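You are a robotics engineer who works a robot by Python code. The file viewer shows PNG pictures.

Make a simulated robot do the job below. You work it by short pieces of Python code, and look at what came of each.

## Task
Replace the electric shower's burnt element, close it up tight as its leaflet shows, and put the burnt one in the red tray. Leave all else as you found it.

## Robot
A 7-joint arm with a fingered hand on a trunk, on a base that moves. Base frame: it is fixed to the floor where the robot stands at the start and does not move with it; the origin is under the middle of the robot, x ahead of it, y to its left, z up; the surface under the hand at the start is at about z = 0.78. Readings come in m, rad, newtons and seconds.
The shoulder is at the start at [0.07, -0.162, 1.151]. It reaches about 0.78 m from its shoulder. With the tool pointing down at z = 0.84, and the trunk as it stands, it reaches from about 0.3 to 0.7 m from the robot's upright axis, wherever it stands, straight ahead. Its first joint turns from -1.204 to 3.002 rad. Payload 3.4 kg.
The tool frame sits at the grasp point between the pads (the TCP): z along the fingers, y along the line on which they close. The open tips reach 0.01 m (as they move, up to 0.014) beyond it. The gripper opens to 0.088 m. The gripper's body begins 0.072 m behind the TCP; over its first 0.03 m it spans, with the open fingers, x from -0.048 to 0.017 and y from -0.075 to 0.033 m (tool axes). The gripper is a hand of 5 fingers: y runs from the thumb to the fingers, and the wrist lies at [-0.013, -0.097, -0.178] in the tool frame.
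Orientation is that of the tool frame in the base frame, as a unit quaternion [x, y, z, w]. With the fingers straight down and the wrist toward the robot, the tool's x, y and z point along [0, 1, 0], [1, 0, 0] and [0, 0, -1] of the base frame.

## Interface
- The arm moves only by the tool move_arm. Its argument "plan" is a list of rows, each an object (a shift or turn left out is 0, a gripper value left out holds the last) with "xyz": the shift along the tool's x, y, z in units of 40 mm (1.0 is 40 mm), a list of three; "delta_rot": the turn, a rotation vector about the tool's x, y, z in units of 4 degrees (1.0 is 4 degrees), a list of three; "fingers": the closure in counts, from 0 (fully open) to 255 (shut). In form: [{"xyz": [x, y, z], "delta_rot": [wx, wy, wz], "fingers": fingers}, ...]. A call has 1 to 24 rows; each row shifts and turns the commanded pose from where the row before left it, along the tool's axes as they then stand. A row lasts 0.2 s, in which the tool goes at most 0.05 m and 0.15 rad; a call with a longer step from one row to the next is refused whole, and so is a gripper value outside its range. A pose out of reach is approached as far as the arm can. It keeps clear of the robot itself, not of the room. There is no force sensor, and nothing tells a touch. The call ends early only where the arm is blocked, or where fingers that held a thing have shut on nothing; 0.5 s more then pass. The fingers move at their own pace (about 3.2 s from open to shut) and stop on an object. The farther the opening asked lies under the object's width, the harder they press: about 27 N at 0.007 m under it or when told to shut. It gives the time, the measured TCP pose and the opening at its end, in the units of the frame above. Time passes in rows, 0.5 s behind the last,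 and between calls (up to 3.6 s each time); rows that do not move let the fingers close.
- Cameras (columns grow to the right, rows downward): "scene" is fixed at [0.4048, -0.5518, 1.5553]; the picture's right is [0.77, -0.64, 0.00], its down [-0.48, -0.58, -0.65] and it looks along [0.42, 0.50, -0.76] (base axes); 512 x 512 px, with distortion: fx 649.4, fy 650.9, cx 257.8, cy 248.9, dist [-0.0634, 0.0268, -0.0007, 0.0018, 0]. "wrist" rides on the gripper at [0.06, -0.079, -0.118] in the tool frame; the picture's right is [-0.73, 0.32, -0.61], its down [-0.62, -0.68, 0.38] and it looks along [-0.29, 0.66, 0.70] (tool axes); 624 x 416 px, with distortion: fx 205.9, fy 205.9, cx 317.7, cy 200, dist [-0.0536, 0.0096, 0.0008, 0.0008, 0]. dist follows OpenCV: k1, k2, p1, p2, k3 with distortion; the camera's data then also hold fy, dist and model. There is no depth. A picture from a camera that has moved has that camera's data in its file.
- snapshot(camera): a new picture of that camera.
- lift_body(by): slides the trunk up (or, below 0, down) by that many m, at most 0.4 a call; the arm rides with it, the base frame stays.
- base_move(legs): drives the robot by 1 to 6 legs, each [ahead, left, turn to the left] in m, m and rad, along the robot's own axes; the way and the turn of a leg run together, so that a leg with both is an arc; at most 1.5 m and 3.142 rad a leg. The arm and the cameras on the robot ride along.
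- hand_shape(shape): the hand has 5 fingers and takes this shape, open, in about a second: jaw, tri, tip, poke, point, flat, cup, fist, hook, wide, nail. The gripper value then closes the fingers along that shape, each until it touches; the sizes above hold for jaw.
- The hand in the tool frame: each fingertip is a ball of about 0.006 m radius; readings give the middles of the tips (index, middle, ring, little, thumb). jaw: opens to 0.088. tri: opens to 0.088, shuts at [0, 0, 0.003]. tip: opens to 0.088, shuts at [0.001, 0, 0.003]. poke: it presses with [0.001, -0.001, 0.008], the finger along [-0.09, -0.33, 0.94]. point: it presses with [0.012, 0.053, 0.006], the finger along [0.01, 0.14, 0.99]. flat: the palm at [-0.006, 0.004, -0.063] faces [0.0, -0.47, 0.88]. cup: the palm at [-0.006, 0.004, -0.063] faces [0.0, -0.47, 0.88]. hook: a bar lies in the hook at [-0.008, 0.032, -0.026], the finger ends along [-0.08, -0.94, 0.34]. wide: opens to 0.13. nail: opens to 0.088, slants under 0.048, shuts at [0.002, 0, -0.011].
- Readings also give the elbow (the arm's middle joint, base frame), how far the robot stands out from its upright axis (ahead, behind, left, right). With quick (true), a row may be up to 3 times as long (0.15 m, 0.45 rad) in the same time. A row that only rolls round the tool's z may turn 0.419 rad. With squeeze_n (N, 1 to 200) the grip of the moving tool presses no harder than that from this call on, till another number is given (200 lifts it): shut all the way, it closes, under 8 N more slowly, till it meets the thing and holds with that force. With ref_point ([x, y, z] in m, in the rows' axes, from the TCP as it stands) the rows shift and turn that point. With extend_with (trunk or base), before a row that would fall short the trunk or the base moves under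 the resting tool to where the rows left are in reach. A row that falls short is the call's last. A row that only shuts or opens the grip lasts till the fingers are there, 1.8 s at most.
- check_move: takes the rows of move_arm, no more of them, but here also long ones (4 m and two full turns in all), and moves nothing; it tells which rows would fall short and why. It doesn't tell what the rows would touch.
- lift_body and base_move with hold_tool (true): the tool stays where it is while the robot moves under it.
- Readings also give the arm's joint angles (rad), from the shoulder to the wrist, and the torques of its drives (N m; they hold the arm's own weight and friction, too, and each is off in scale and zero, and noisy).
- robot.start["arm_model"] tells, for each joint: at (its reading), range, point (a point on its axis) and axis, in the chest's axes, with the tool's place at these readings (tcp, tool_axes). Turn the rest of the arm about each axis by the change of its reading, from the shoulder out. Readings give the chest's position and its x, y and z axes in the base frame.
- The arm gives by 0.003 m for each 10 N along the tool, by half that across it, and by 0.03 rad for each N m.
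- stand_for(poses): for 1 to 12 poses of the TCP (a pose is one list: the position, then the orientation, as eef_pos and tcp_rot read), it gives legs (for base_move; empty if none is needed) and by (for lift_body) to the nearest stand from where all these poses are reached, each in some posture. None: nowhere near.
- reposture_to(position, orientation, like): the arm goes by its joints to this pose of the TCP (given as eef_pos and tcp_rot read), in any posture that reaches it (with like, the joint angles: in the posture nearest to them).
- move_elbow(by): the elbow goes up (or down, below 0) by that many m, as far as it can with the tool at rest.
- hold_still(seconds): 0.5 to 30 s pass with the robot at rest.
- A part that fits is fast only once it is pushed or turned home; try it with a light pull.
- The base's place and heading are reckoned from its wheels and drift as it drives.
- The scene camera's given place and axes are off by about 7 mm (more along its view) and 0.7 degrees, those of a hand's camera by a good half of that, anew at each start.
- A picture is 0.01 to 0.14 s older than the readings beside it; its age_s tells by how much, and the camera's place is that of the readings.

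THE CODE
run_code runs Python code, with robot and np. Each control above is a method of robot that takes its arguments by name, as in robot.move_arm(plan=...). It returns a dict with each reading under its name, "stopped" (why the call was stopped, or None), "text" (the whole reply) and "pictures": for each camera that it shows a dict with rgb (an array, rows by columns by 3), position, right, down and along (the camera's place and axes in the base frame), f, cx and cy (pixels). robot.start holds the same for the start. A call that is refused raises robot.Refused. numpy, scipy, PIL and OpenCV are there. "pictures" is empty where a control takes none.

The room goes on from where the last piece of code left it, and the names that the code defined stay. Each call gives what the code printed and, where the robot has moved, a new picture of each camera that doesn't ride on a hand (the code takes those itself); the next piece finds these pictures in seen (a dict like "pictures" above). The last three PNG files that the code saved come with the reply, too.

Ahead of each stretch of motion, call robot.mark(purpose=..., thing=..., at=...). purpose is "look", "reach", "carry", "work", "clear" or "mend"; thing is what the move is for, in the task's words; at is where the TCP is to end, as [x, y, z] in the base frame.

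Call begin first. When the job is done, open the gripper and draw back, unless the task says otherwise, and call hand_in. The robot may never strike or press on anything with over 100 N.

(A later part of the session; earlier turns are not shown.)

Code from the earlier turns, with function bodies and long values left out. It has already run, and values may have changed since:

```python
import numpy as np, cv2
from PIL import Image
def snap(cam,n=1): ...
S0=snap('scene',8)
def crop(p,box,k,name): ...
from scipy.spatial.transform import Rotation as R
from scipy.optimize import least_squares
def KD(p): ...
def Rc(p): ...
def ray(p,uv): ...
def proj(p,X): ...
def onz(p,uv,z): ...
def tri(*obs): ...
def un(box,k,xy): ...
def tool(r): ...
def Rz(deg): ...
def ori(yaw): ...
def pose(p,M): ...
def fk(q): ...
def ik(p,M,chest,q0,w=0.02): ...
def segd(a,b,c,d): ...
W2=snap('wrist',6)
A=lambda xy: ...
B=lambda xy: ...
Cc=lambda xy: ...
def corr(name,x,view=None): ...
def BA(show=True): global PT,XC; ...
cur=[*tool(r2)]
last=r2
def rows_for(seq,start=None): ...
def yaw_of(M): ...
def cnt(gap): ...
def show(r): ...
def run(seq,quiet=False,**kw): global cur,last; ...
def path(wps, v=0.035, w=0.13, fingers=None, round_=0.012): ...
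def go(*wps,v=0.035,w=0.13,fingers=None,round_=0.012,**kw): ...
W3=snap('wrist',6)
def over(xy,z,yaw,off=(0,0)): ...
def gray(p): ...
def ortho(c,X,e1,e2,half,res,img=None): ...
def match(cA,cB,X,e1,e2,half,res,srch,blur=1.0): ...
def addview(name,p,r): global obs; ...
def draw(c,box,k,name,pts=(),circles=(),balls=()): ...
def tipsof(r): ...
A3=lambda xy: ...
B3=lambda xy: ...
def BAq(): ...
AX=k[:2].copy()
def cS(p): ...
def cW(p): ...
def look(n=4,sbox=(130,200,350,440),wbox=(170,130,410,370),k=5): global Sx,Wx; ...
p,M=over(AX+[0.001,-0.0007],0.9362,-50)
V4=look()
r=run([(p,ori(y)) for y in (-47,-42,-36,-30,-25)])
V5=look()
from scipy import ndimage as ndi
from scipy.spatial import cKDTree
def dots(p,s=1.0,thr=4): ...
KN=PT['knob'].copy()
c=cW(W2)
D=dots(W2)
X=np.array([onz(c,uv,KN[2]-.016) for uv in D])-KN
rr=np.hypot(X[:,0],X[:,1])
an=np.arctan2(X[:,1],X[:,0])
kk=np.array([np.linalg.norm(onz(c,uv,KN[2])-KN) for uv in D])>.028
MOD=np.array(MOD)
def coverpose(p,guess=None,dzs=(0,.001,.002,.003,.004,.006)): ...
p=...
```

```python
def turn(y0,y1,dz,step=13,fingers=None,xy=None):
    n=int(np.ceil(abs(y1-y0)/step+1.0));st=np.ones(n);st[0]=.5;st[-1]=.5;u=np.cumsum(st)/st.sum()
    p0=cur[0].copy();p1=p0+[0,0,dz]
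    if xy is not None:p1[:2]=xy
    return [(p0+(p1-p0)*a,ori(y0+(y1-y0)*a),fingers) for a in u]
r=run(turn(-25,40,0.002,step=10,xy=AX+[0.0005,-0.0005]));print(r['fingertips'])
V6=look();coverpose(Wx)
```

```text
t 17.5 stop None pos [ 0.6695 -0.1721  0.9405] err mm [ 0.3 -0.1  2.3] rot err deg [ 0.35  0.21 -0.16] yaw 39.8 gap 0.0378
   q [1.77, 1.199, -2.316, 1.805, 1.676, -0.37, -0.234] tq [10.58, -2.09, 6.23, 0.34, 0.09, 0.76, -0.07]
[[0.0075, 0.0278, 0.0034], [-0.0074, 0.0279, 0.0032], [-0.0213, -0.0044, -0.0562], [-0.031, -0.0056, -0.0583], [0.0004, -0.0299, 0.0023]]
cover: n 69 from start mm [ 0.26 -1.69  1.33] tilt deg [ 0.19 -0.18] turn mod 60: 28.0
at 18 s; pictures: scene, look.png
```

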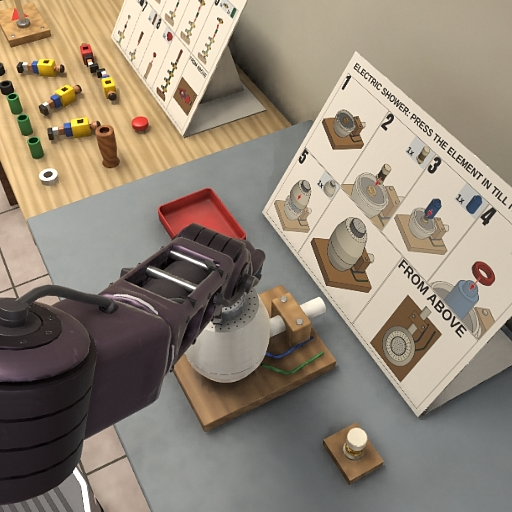

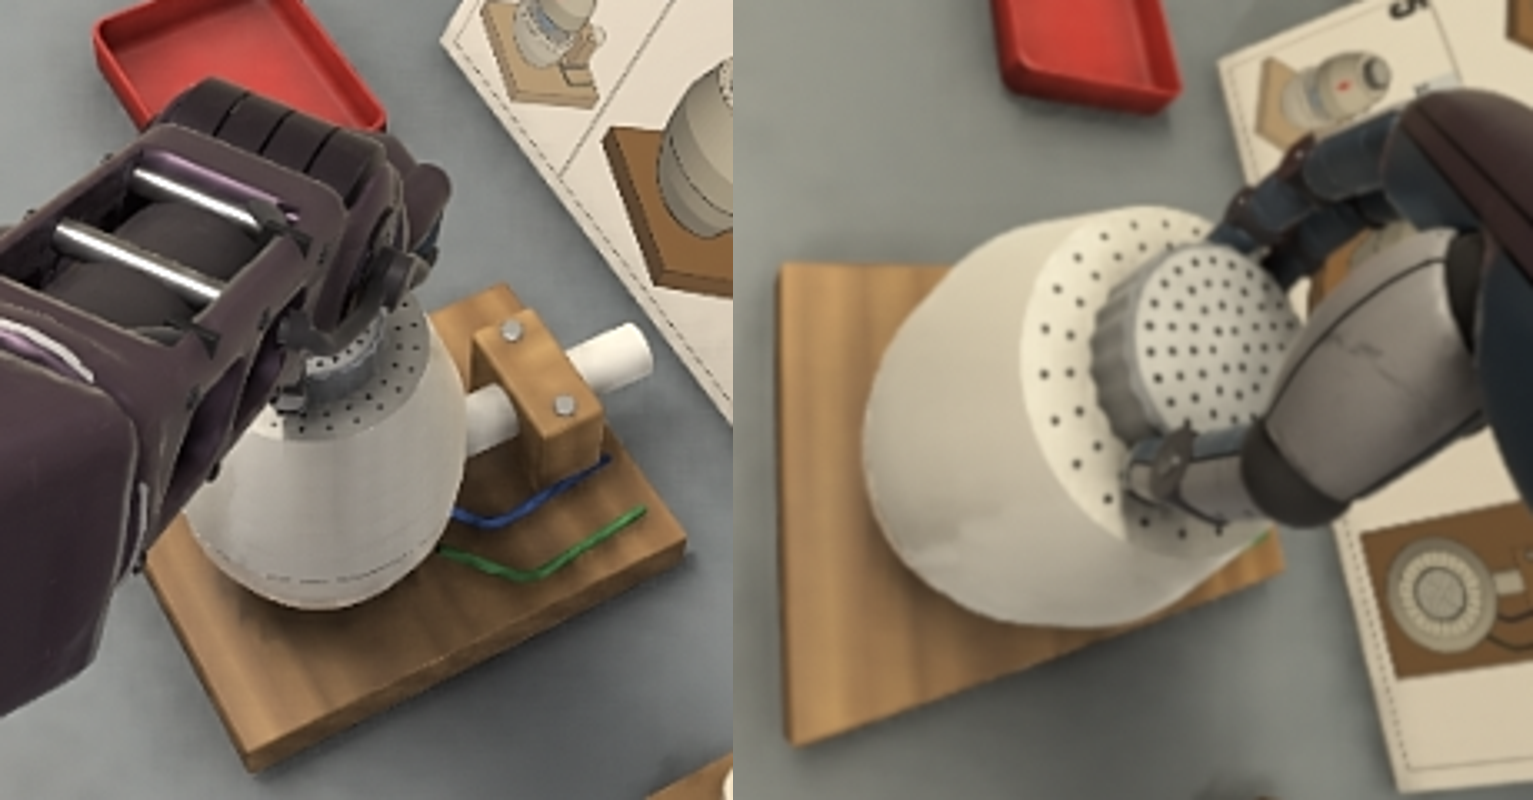

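```python
sq=turn(40,130,0.0012,step=11)
print(robot.check_move(plan=rows_for(sq))['text'])
r=run(sq);print(r['fingertips'])
V7=look();coverpose(Wx);print(r['text'])
```

```text
every row is in reach
fingertips at the last pose, as now bent (base frame): [[0.643, -0.155, 0.937], [0.656, -0.145, 0.938], [0.686, -0.161, 0.996], [0.694, -0.155, 1.0], [0.687, -0.194, 0.939]]
t 19.9 stop None pos [ 0.6683 -0.1729  0.9391] err mm [-0.9 -0.9 -0.3] rot err deg [0.36 0.01 0.09] yaw 130.1 gap 0.0374
   q [1.583, 0.789, -2.161, 1.101, 2.445, -1.417, -2.232] tq [15.04, -1.37, 5.27, 0.1, 1.46, -0.38, -0.14]
[[0.0075, 0.0278, 0.0034], [-0.0074, 0.0279, 0.0032], [-0.0213, -0.0044, -0.0562], [-0.031, -0.0056, -0.0583], [0.0004, -0.0299, 0.0023]]
cover: n 68 from start mm [ 0.66 -1.49  1.88] tilt deg [-0.36  0.1 ] turn mod 60: 57.8
time_s: 19.9
eef_pos: [0.6683, -0.1729, 0.9391]
tcp_rot: [-0.343, 0.94, 0.003, 0.001]
finger_gap: 0.0374
shape: tri
fingertips: [[0.0075, 0.0278, 0.0034], [-0.0074, 0.0279, 0.0032], [-0.0213, -0.0044, -0.0562], [-0.031, -0.0056, -0.0583], [0.0004, -0.0299, 0.0023]]
joint angles: [1.583, 0.789, -2.161, 1.101, 2.445, -1.417, -2.232]
joint torques: [15.04, -1.37, 5.27, 0.1, 1.46, -0.38, -0.14]
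elbow: [0.5057, -0.2624, 1.2382]
joints allow a turn about the tool's z of: [1.396, -0.175]
trunk travel left (down, up): [-0.738, 0.202]
robot x, y, heading: [0.2015, 0.1018, 0.002]
stands out: [0.587, 0.261, 0.261, 0.44]
chest position: [0.2019, 0.0969, 1.2512]
chest axes: [[1.0, 0.0008, -0.0015], [-0.0008, 1.0, 0.0028], [0.0015, -0.0028, 1.0]]
at 20 s; pictures: scene, look.png
```

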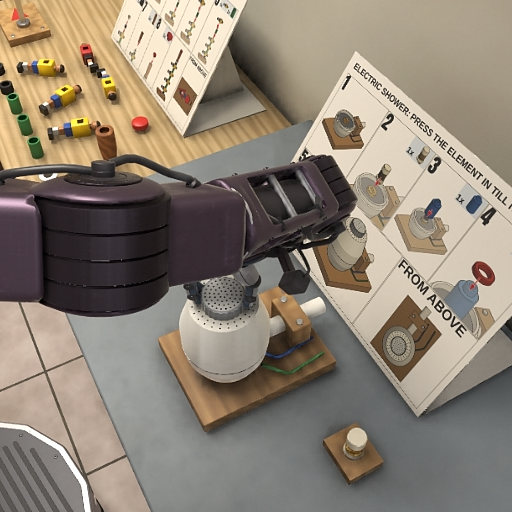

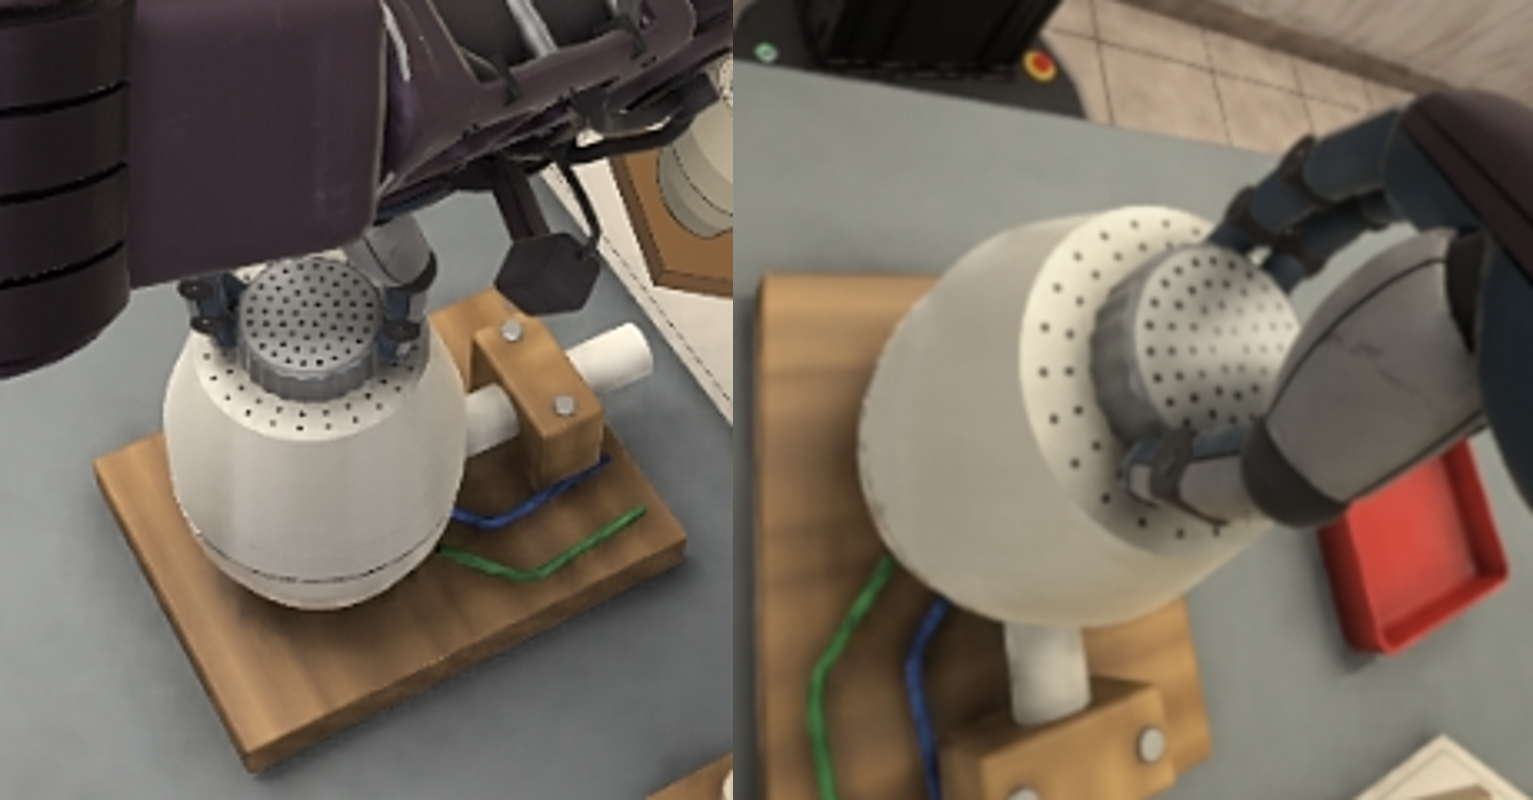

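```python
def coverS(p,a0=None,zs=np.arange(-.001,.012,.0005)):
    c=cS(p);D=dots(p,0.9);T=cKDTree(D);cand=[]
    for dz in zs:
        for a in (np.arange(0,60,1.5) if a0 is None else a0+np.arange(-6,6.1,1.5)):
            d,_=T.query(proj(c,KN+[0,0,dz]+MOD@Rz(a).T));cand.append((np.minimum(d,1.2).mean(),dz,a))
    _,dz,a=min(cand);x=np.array([0,dz,a]);rt=np.array(c['right'])
    F=lambda x:proj(c,KN+rt*x[0]+[0,0,x[1]]+MOD@Rz(x[2]).T)
    for th in (1.2,1,.8):
        d,i=T.query(F(x));s=d<th
        x=least_squares(lambda x:(F(x)[s]-D[i[s]]).ravel(),x,x_scale=[.001,.001,1]).x
    print('scene: n',s.sum(),'side mm %.2f rise mm %.2f turn mod 60 %.1f'%(x[0]*1e3,x[1]*1e3,x[2]));return x
for p,a in [(S0,0),(V4[0],0),(V5[0],23),(V6[0],28),(V7[0],58)]: coverS(p,a)
r=run([(cur[0]+[0,0,.0035],cur[1])])
V8=look();coverS(Sx,58);coverpose(Wx)
```

```text
scene: n 100 side mm -0.02 rise mm 0.02 turn mod 60 -0.2
scene: n 30 side mm 0.00 rise mm -0.12 turn mod 60 -0.3
scene: n 38 side mm 0.03 rise mm 0.10 turn mod 60 21.3
scene: n 24 side mm 0.16 rise mm 0.60 turn mod 60 27.7
scene: n 84 side mm 0.02 rise mm 1.50 turn mod 60 57.2
t 20.3 stop None pos [ 0.6684 -0.1729  0.9395] err mm [-0.8 -0.9 -3.4] rot err deg [0.36 0.01 0.13] yaw 130.1 gap 0.0373
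   q [1.597, 0.78, -2.196, 1.103, 2.47, -1.405, -2.244] tq [16.53, -1.5, 5.85, -0.56, 1.84, -0.47, -0.18]
scene: n 85 side mm 0.02 rise mm 1.50 turn mod 60 57.7
cover: n 71 from start mm [ 0.7  -1.39  1.64] tilt deg [-0.47  0.14] turn mod 60: 57.9
at 20 s; pictures: scene, look.png
```

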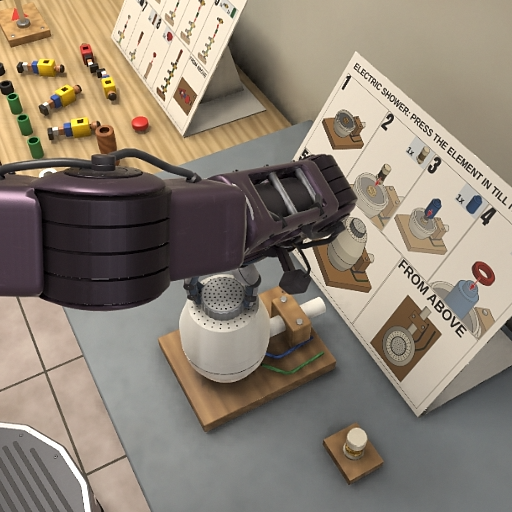

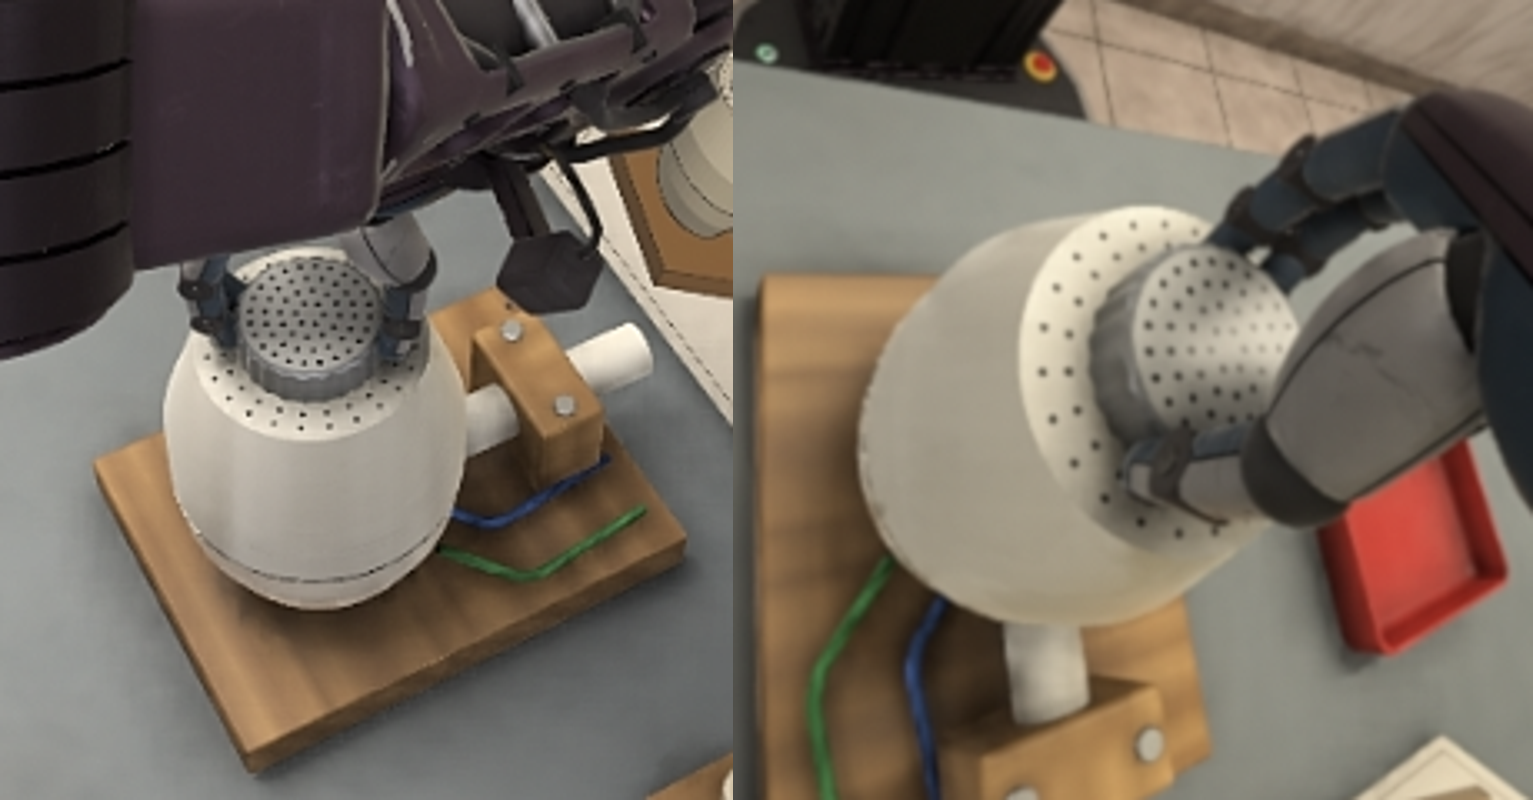

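```python
robot.mark(purpose='work',thing="electric shower's cover",at=[float(AX[0]),float(AX[1]),0.942])
p=cur[0]-[0,0,.002]
r=run([(p,cur[1]),(p,cur[1],cnt(0.066))]);print(r['fingertips'])
sq=turn(130,-50,0,step=16,xy=AX+[0.0005,-0.0005])
sq[-2]=(sq[-2][0]-[0,0,.0015],)+sq[-2][1:];sq[-1]=(sq[-1][0]-[0,0,.003],)+sq[-1][1:]
r=run(sq)
if not r['stopped']:
    r=run([(cur[0],cur[1],255)]);print(r['fingertips'])
V9=look();coverS(Sx,58);coverpose(Wx)
```

```text
t 21.8 stop None pos [ 0.6686 -0.1697  0.9414] err mm [-0.6  2.3  0.5] rot err deg [ 0.15 -0.07 -0.01] yaw 130.0 gap 0.0685
   q [1.597, 0.775, -2.194, 1.096, 2.47, -1.405, -2.241] tq [13.21, 0.89, 3.16, -1.31, 0.44, -0.23, -0.04]
[[0.0065, 0.0386, 0.0039], [-0.0078, 0.0384, 0.0032], [-0.0208, -0.0059, -0.0486], [-0.0306, -0.0074, -0.0528], [-0.0008, -0.0395, 0.0034]]
t 25.2 stop None pos [ 0.6671 -0.1708  0.9395] err mm [-2.1  1.2  1.6] rot err deg [ 0.08 -0.22 -0.23] yaw -50.2 gap 0.0684
   q [1.628, 0.937, -2.152, 2.021, 0.764, -1.415, 2.204] tq [10.5, -0.48, 4.65, 0.05, -0.2, -0.28, -0.13]
t 26.9 stop None pos [ 0.6678 -0.172   0.9399] err mm [-1.4 -0.   2. ] rot err deg [ 0.04 -0.11 -0.23] yaw -50.2 gap 0.0418
   q [1.627, 0.937, -2.152, 2.021, 0.764, -1.415, 2.203] tq [11.26, -0.37, 4.4, 0.05, -0.36, 0.0, -0.12]
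[[0.008, 0.03, 0.0039], [-0.0069, 0.0303, 0.0028], [-0.0211, -0.0062, -0.0493], [-0.03, -0.007, -0.0547], [0.0001, -0.028, 0.0033]]
scene: n 27 side mm -0.18 rise mm 1.36 turn mod 60 58.1
cover: n 72 from start mm [-0.04 -1.21  3.04] tilt deg [0.37 0.03] turn mod 60: 58.1
at 27 s; pictures: scene, look.png
```

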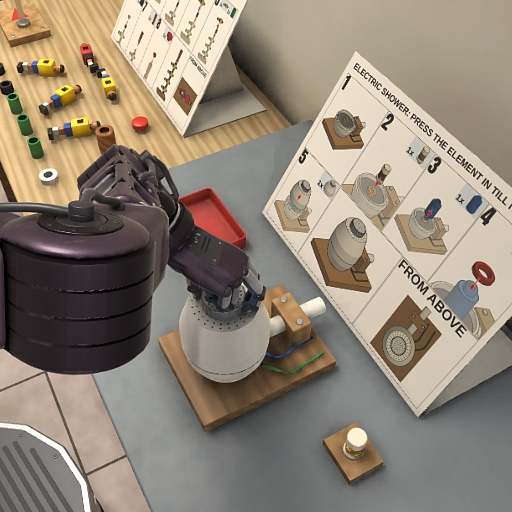

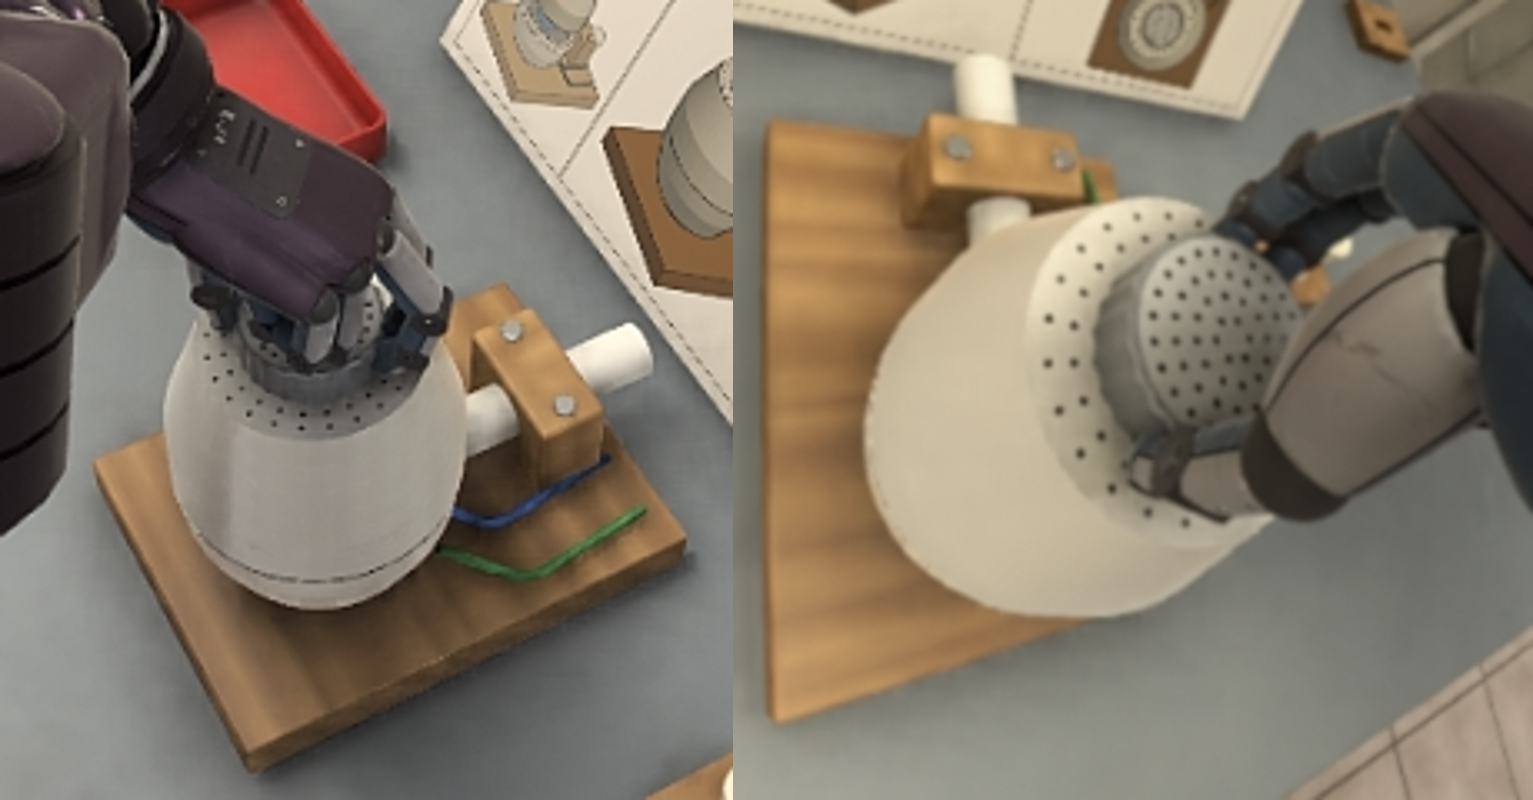

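```python
sq=turn(-50,130,0.0058,step=13,xy=AX+[0.0003,-0.0018])
r=run(sq);print(r['fingertips'])
V10=look();coverS(Sx);coverpose(Wx,KN+[0,-.001,.003])
```

```text
t 30.4 stop None pos [ 0.6694 -0.1729  0.941 ] err mm [ 0.4  0.4 -2.7] rot err deg [ 0.04 -0.11 -0.23] yaw 129.8 gap 0.0386
   q [1.616, 0.777, -2.22, 1.103, 2.487, -1.403, -2.246] tq [17.32, 0.12, 4.77, -0.97, 1.14, -1.44, 0.1]
[[0.0067, 0.0297, 0.0025], [-0.0072, 0.0293, 0.0031], [-0.0203, -0.0044, -0.0547], [-0.0312, -0.0039, -0.0589], [0.0014, -0.0291, 0.0027]]
scene: n 86 side mm 0.03 rise mm 2.96 turn mod 60 56.3
cover: n 72 from start mm [ 0.11 -1.92  3.97] tilt deg [-0.25  0.53] turn mod 60: 56.8
at 30 s; pictures: scene, look.png
```

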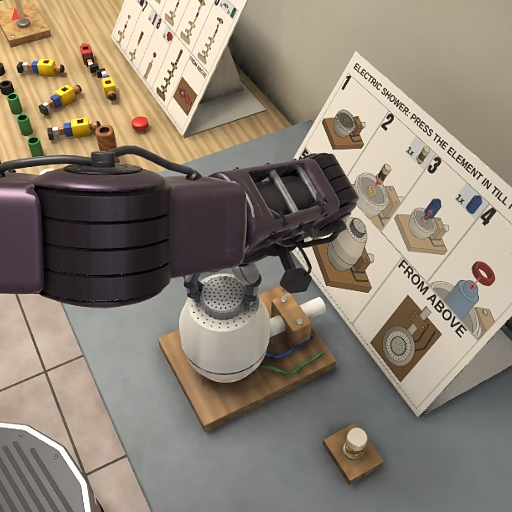

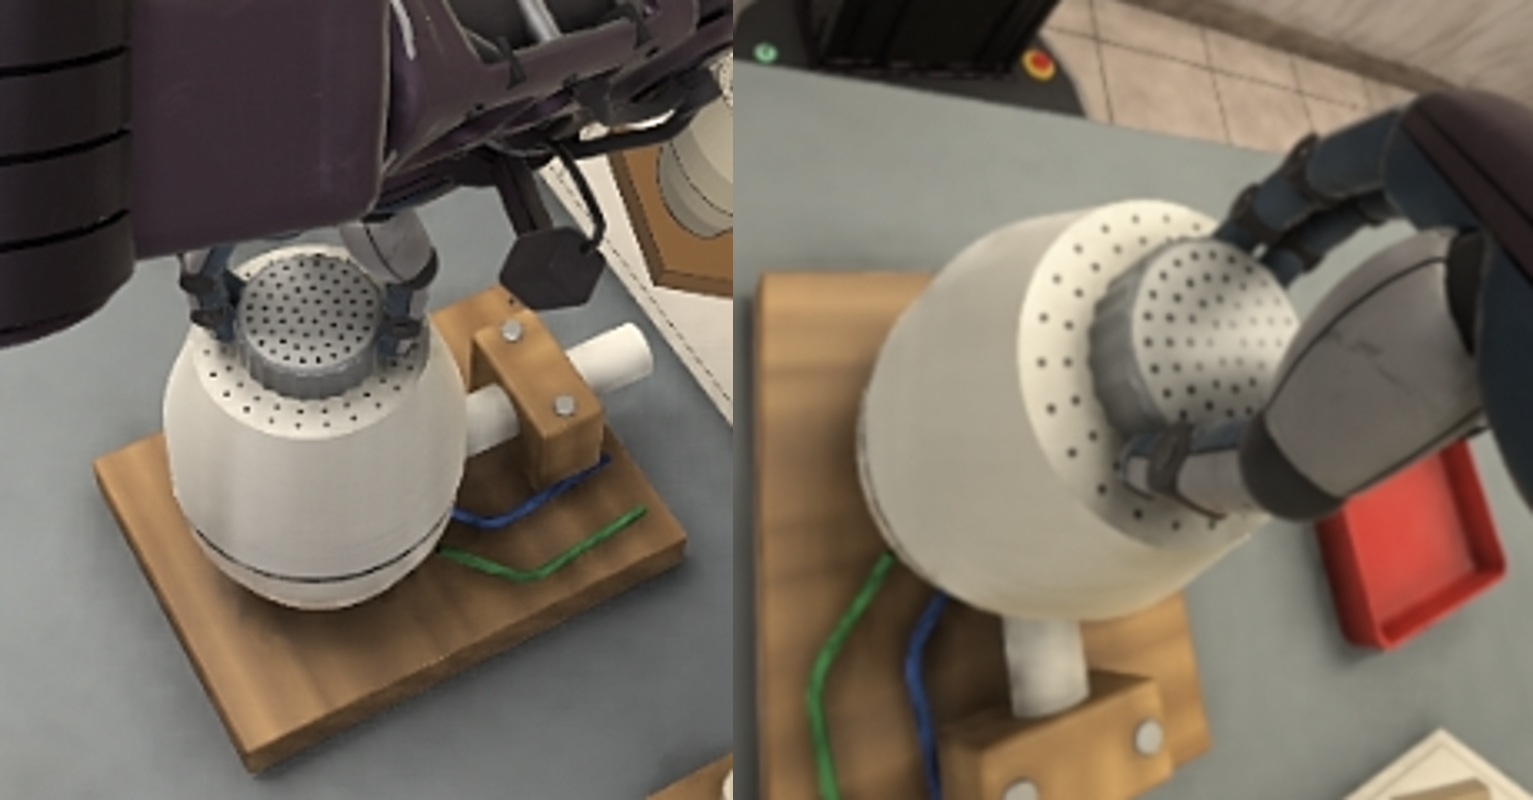

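```python
def regrip(y0,y1,zswing,zgrip,xy):
    p=cur[0].copy();p[2]=zswing
    sq=[(p,cur[1]),(p,cur[1],cnt(0.066))]
    keep=cur[0];cur[0]=p;s2=turn(y0,y1,0,step=16,xy=xy);cur[0]=keep
    d=zgrip-zswing
    s2[-2]=(s2[-2][0]+[0,0,d/2],)+s2[-2][1:];s2[-1]=(s2[-1][0]+[0,0,d],)+s2[-1][1:]
    return run(sq+s2+[(s2[-1][0],s2[-1][1]),(s2[-1][0],s2[-1][1],255)])
r=regrip(130,-50,0.9422,0.9394,AX+[0.0012,-0.001]);print(r['fingertips'])
if not r['stopped']:
    r=run(turn(-50,50,0.0045,step=13,xy=AX+[0.0003,-0.0015]))
V11=look();coverS(Sx);coverpose(Wx,KN+[0,-.001,.004])
```

```text
t 36.2 stop None pos [ 0.6683 -0.1708  0.9398] err mm [-1.6  1.7  0.4] rot err deg [ 0.15 -0.07  0.24] yaw -49.8 gap 0.0401
   q [1.651, 0.937, -2.171, 2.026, 0.771, -1.407, 2.197] tq [10.83, 0.13, 3.8, 0.48, -0.26, -0.11, -0.07]
[[0.0082, 0.0291, 0.0037], [-0.008, 0.0291, 0.0027], [-0.0213, -0.0059, -0.0504], [-0.03, -0.0067, -0.0552], [-0.0001, -0.0287, 0.0021]]
t 38.4 stop None pos [ 0.6687 -0.1727  0.9427] err mm [-0.3  0.3 -1.2] rot err deg [ 0.15  0.07 -0.24] yaw 49.8 gap 0.0383
   q [1.67, 1.21, -2.173, 1.731, 1.969, -0.49, -0.679] tq [12.52, -0.68, 7.46, -0.41, 0.46, 0.85, -0.11]
scene: n 14 side mm 0.35 rise mm 3.28 turn mod 60 3.5
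cover: n 74 from start mm [-1.01 -2.01  5.01] tilt deg [-0.09  0.43] turn mod 60: 34.8
at 38 s; pictures: scene, look.png
```

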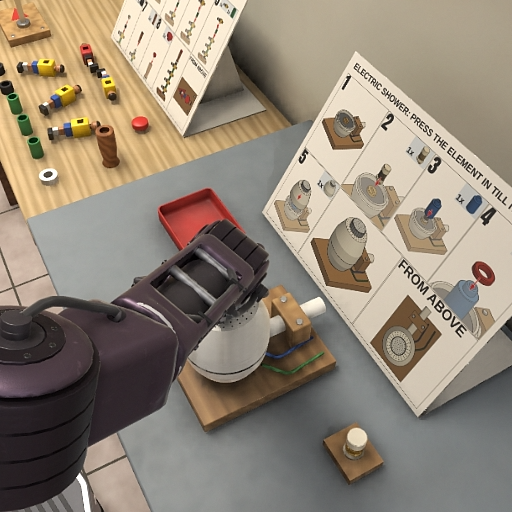

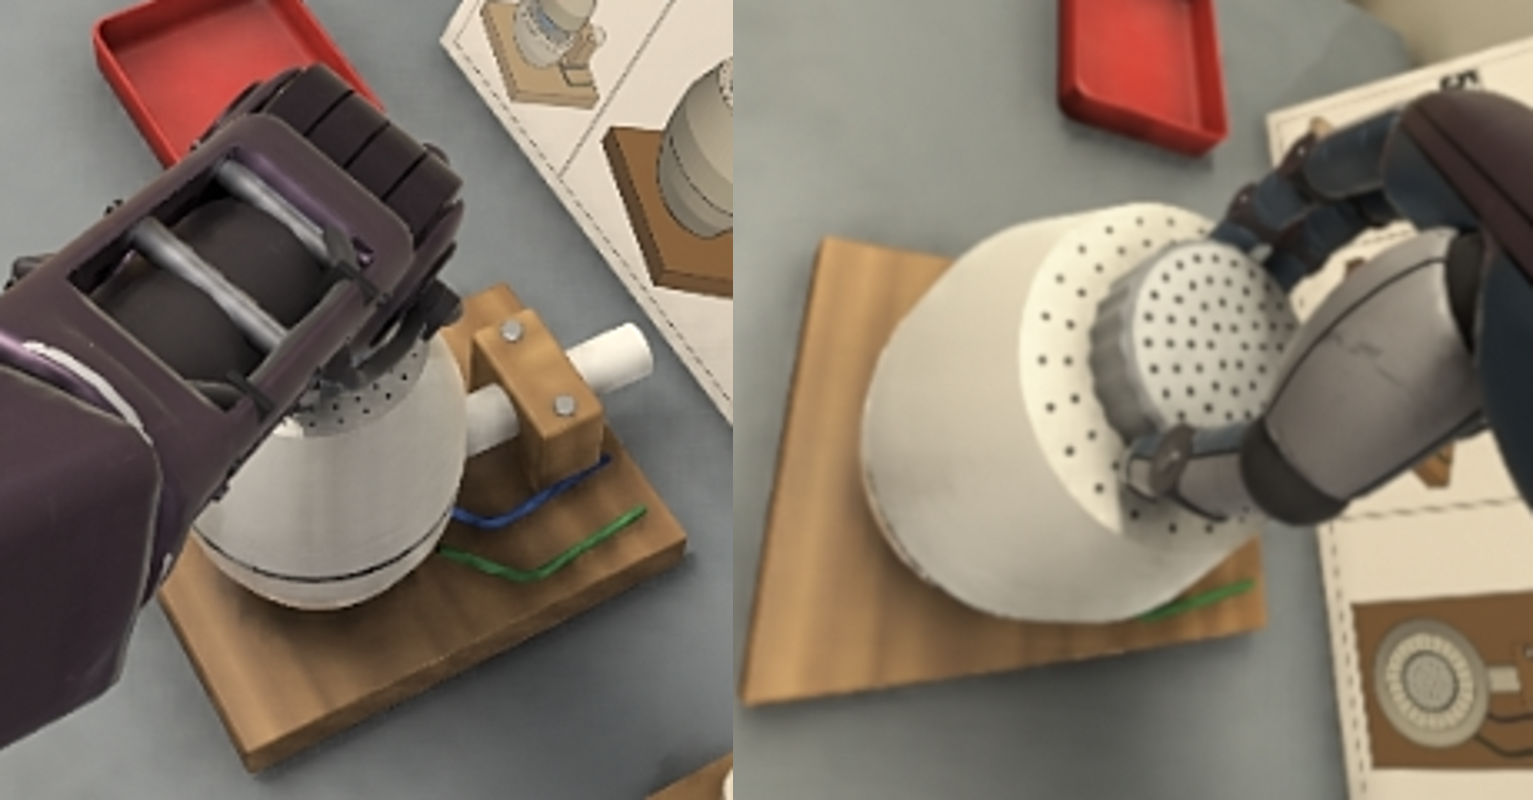

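```python
r=run(turn(50,135,0.002,step=13,xy=AX+[0.0003,-0.0018]))
V12=look();coverS(Sx);coverpose(Wx,KN+[0,-.001,.005])
```

```text
t 40.3 stop None pos [ 0.6692 -0.1736  0.9444] err mm [ 0.2 -0.3 -1.5] rot err deg [ 0.11  0.04 -0.08] yaw 134.9 gap 0.0379
   q [1.648, 0.733, -2.304, 1.087, 2.524, -1.424, -2.337] tq [18.37, -1.14, 5.92, -2.28, 1.43, -1.08, -0.05]
scene: n 83 side mm -0.01 rise mm 4.51 turn mod 60 1.1
cover: n 72 from start mm [-0.34 -1.83  5.89] tilt deg [-0.48  0.14] turn mod 60: 1.6
at 40 s; pictures: scene, look.png
```

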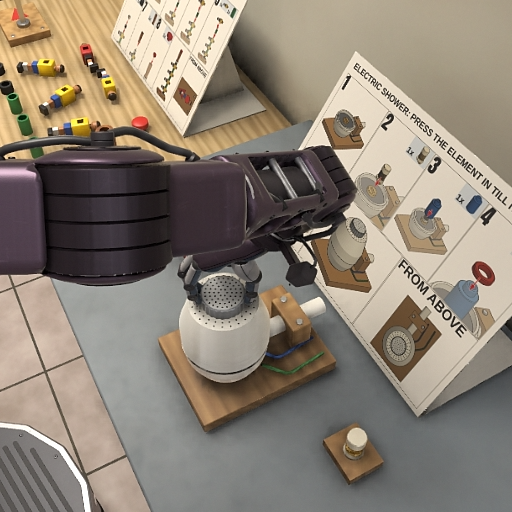

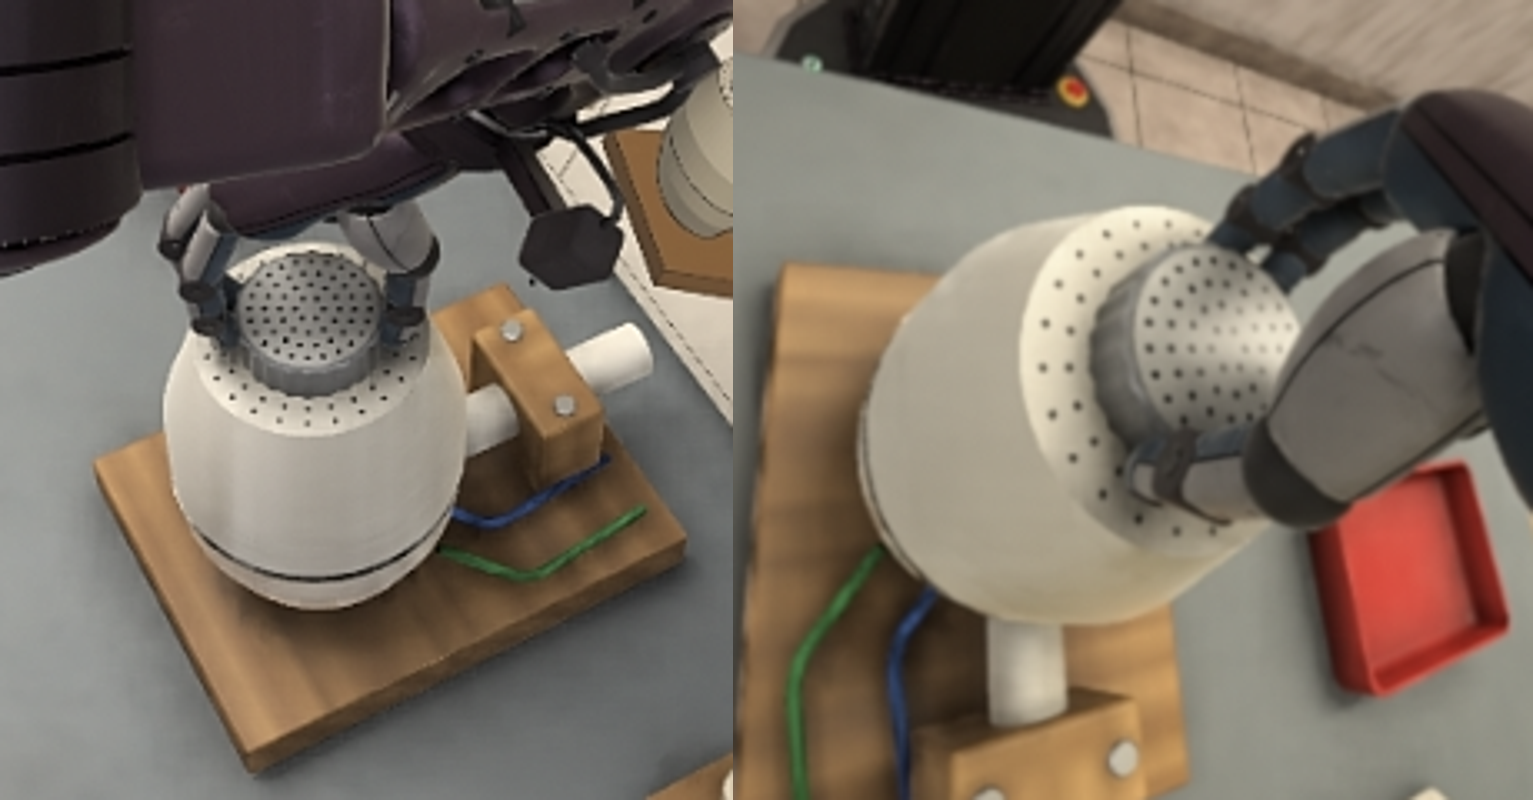

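```python
r=regrip(135,-50,0.9439,0.941,AX+[0.0012,-0.001]);print(r['fingertips'])
if not r['stopped']:
    r=run(turn(-50,15,0.0048,step=13,xy=AX+[0.0003,-0.0015]))
V13=look();coverS(Sx);coverpose(Wx,KN+[0,-.001,.005])
```

```text
t 46.1 stop None pos [ 0.6671 -0.1716  0.9429] err mm [-2.8  0.9  1.9] rot err deg [ 0.07  0.15 -0.12] yaw -50.1 gap 0.0401
   q [1.644, 0.939, -2.162, 2.025, 0.775, -1.412, 2.196] tq [11.54, -0.23, 4.36, -0.4, -0.48, -0.25, -0.08]
[[0.0068, 0.0295, 0.0028], [-0.0075, 0.03, 0.003], [-0.0218, -0.0062, -0.0509], [-0.0301, -0.0069, -0.0566], [-0.0008, -0.029, 0.0015]]
t 47.8 stop None pos [ 0.6672 -0.1726  0.9442] err mm [-1.8  0.4 -1.6] rot err deg [0.3  0.2  0.11] yaw 15.1 gap 0.0389
   q [1.81, 1.204, -2.365, 1.977, 0.773, -0.527, 1.004] tq [12.36, -2.28, 8.19, 0.47, -0.43, 1.42, 0.03]
scene: n 49 side mm 0.05 rise mm 4.91 turn mod 60 6.0
cover: n 73 from start mm [-0.   -2.24  5.85] tilt deg [0.29 0.04] turn mod 60: 6.3
at 48 s; pictures: scene, look.png
```

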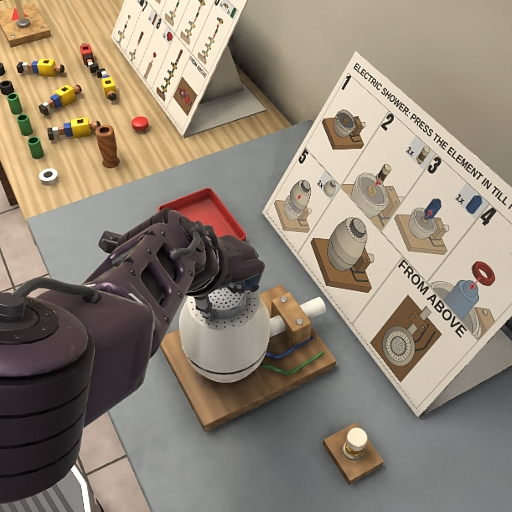

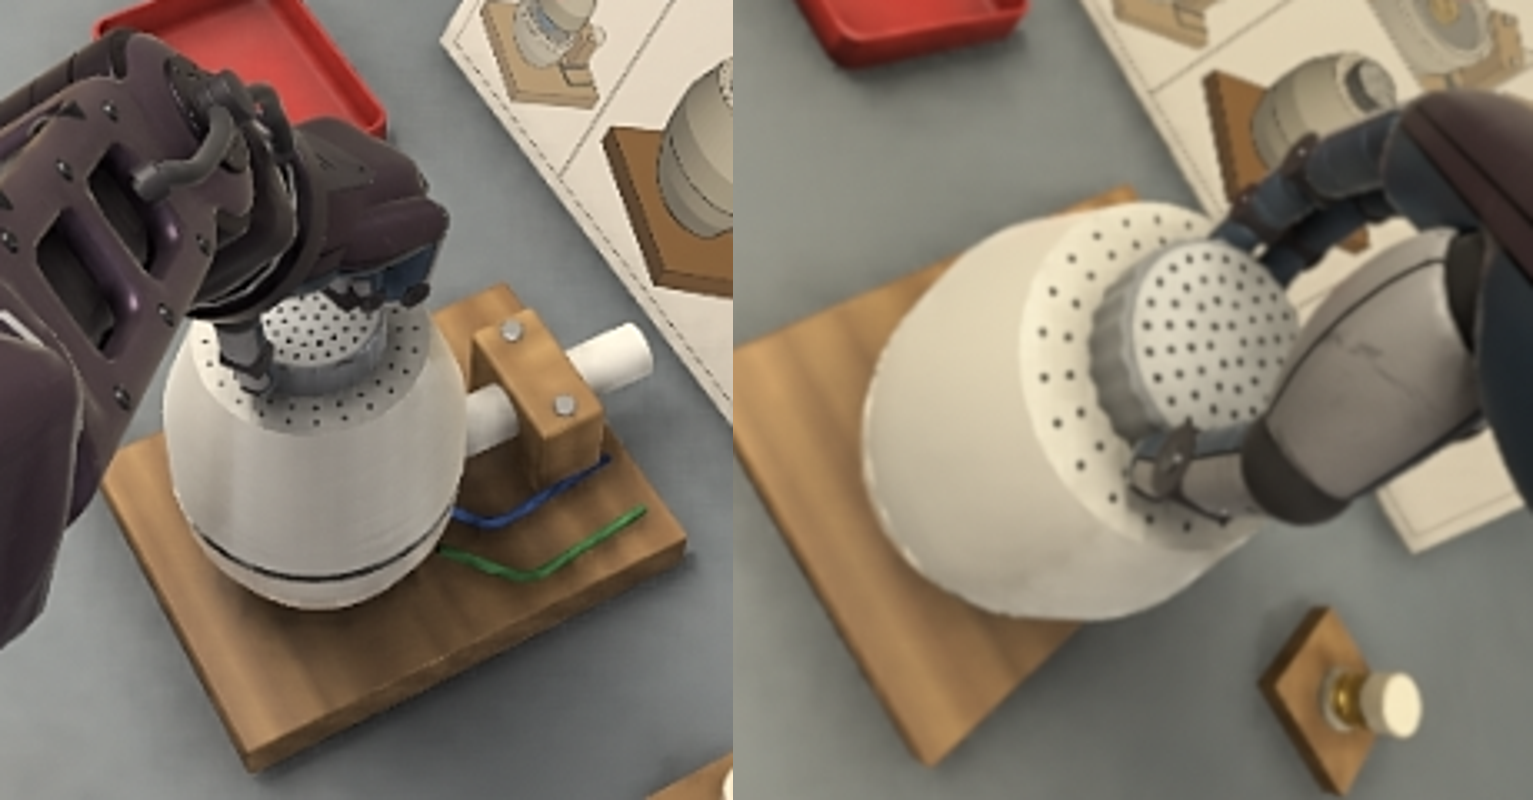

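```python
r=run(turn(15,135,0.0018,step=13,xy=AX+[0.0003,-0.0018]))
V14=look();coverS(Sx);coverpose(Wx,KN+[0,-.001,.006])
```

```text
t 50.8 stop None pos [ 0.6693 -0.173   0.9448] err mm [ 0.3  0.3 -2.8] rot err deg [ 0.26 -0.02  0.03] yaw 135.0 gap 0.0376
   q [1.656, 0.723, -2.327, 1.084, 2.545, -1.414, -2.349] tq [17.86, -1.94, 6.28, -1.5, 1.78, -1.25, -0.1]
scene: n 89 side mm -0.00 rise mm 6.05 turn mod 60 4.5
cover: n 73 from start mm [-0.36 -2.75  7.02] tilt deg [-0.28  0.23] turn mod 60: 5.0
at 51 s; pictures: scene, look.png
```

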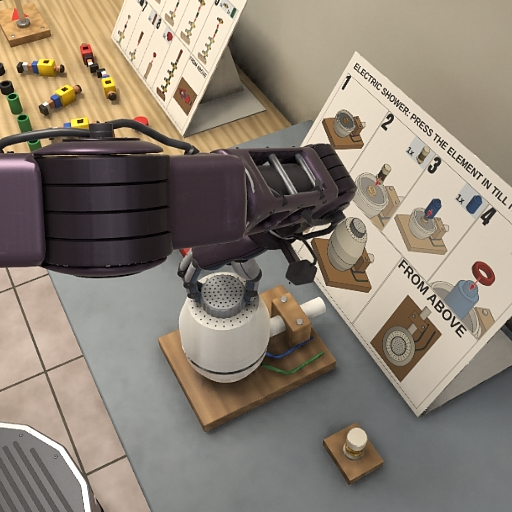

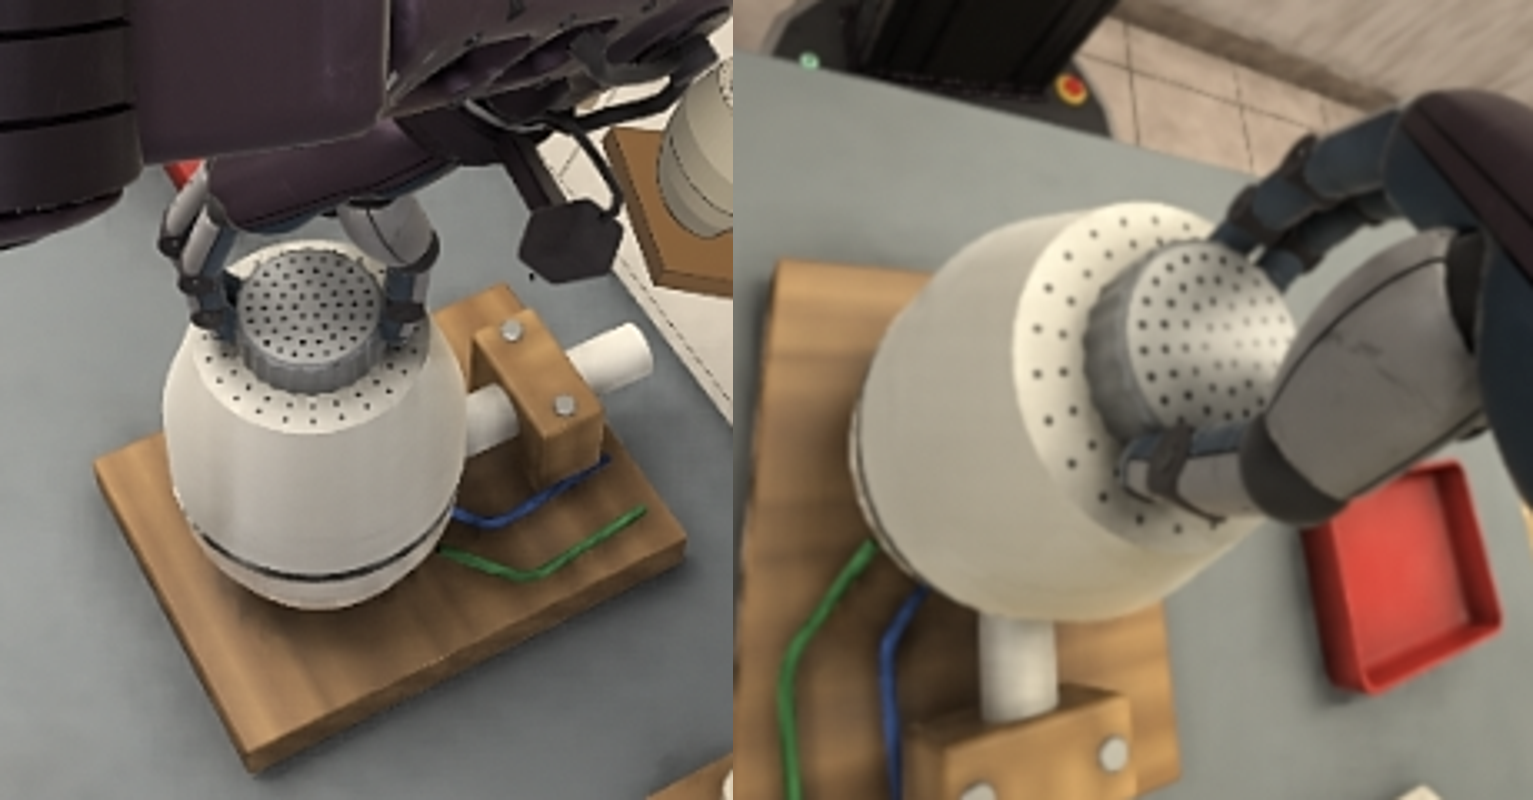

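```python
r=regrip(135,-50,0.9454,0.9425,AX+[0.0012,-0.0015]);print(r['fingertips'])
if not r['stopped']:
    r=run(turn(-50,10,0.0048,step=13,xy=AX+[0.0003,-0.002]))
V15=look();coverS(Sx);coverpose(Wx,KN+[0,-.002,.007]);print(r['robot x, y, heading'])
```

```text
t 56.4 stop None pos [ 0.6674 -0.1715  0.9445] err mm [-2.5  1.5  2. ] rot err deg [ 0.04 -0.11 -0.12] yaw -50.1 gap 0.0405
   q [1.649, 0.937, -2.164, 2.026, 0.777, -1.415, 2.199] tq [10.82, 0.67, 3.96, -0.11, -0.31, -0.46, -0.12]
[[0.0071, 0.0305, 0.0034], [-0.007, 0.03, 0.0028], [-0.0209, -0.0065, -0.0499], [-0.0299, -0.0062, -0.0558], [0.001, -0.0284, 0.0032]]
t 58.0 stop None pos [ 0.6668 -0.1725  0.9456] err mm [-2.2  1.  -1.7] rot err deg [0.31 0.19 0.07] yaw 10.1 gap 0.0388
   q [1.78, 1.206, -2.327, 2.005, 0.7, -0.606, 1.138] tq [13.38, -1.6, 8.3, -0.74, -0.9, 0.64, -0.04]
scene: n 54 side mm 0.03 rise mm 6.40 turn mod 60 4.5
cover: n 71 from start mm [-0.98 -0.54  7.46] tilt deg [0.37 0.1 ] turn mod 60: 5.2
[0.2015, 0.1018, 0.004]
at 58 s; pictures: scene, look.png
```

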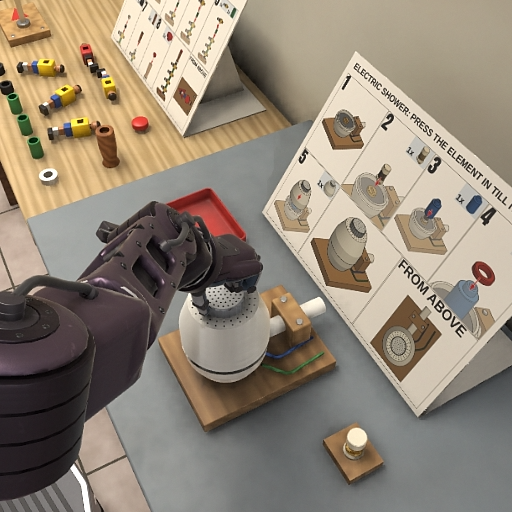

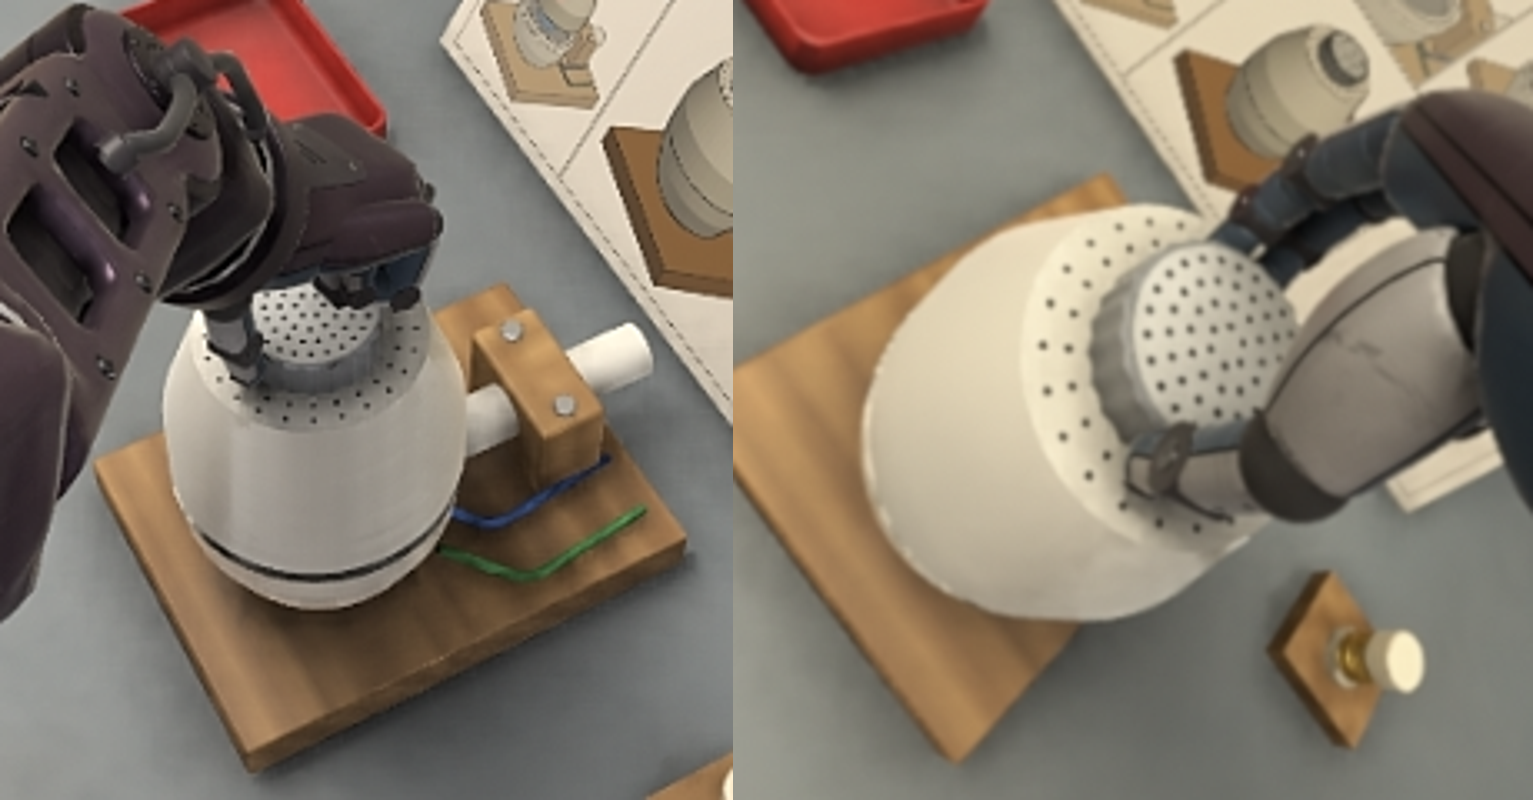

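```python
r=run(turn(10,135,0.0018,step=13,xy=AX+[0.0003,-0.0018]))
V16=look();coverS(Sx);coverpose(Wx,KN+[0,-.002,.007])
```

```text
t 60.7 stop None pos [ 0.6684 -0.1742  0.9477] err mm [-0.6 -0.9 -1.4] rot err deg [ 0.26 -0.02 -0.08] yaw 134.9 gap 0.0375
   q [1.665, 0.714, -2.36, 1.073, 2.569, -1.412, -2.367] tq [18.91, -2.49, 6.06, -2.33, 1.79, -0.53, -0.25]
scene: n 88 side mm 0.04 rise mm 7.64 turn mod 60 11.1
cover: n 70 from start mm [-1.   -2.01  9.2 ] tilt deg [-0.4   0.34] turn mod 60: 11.4
at 61 s; pictures: scene, look.png
```

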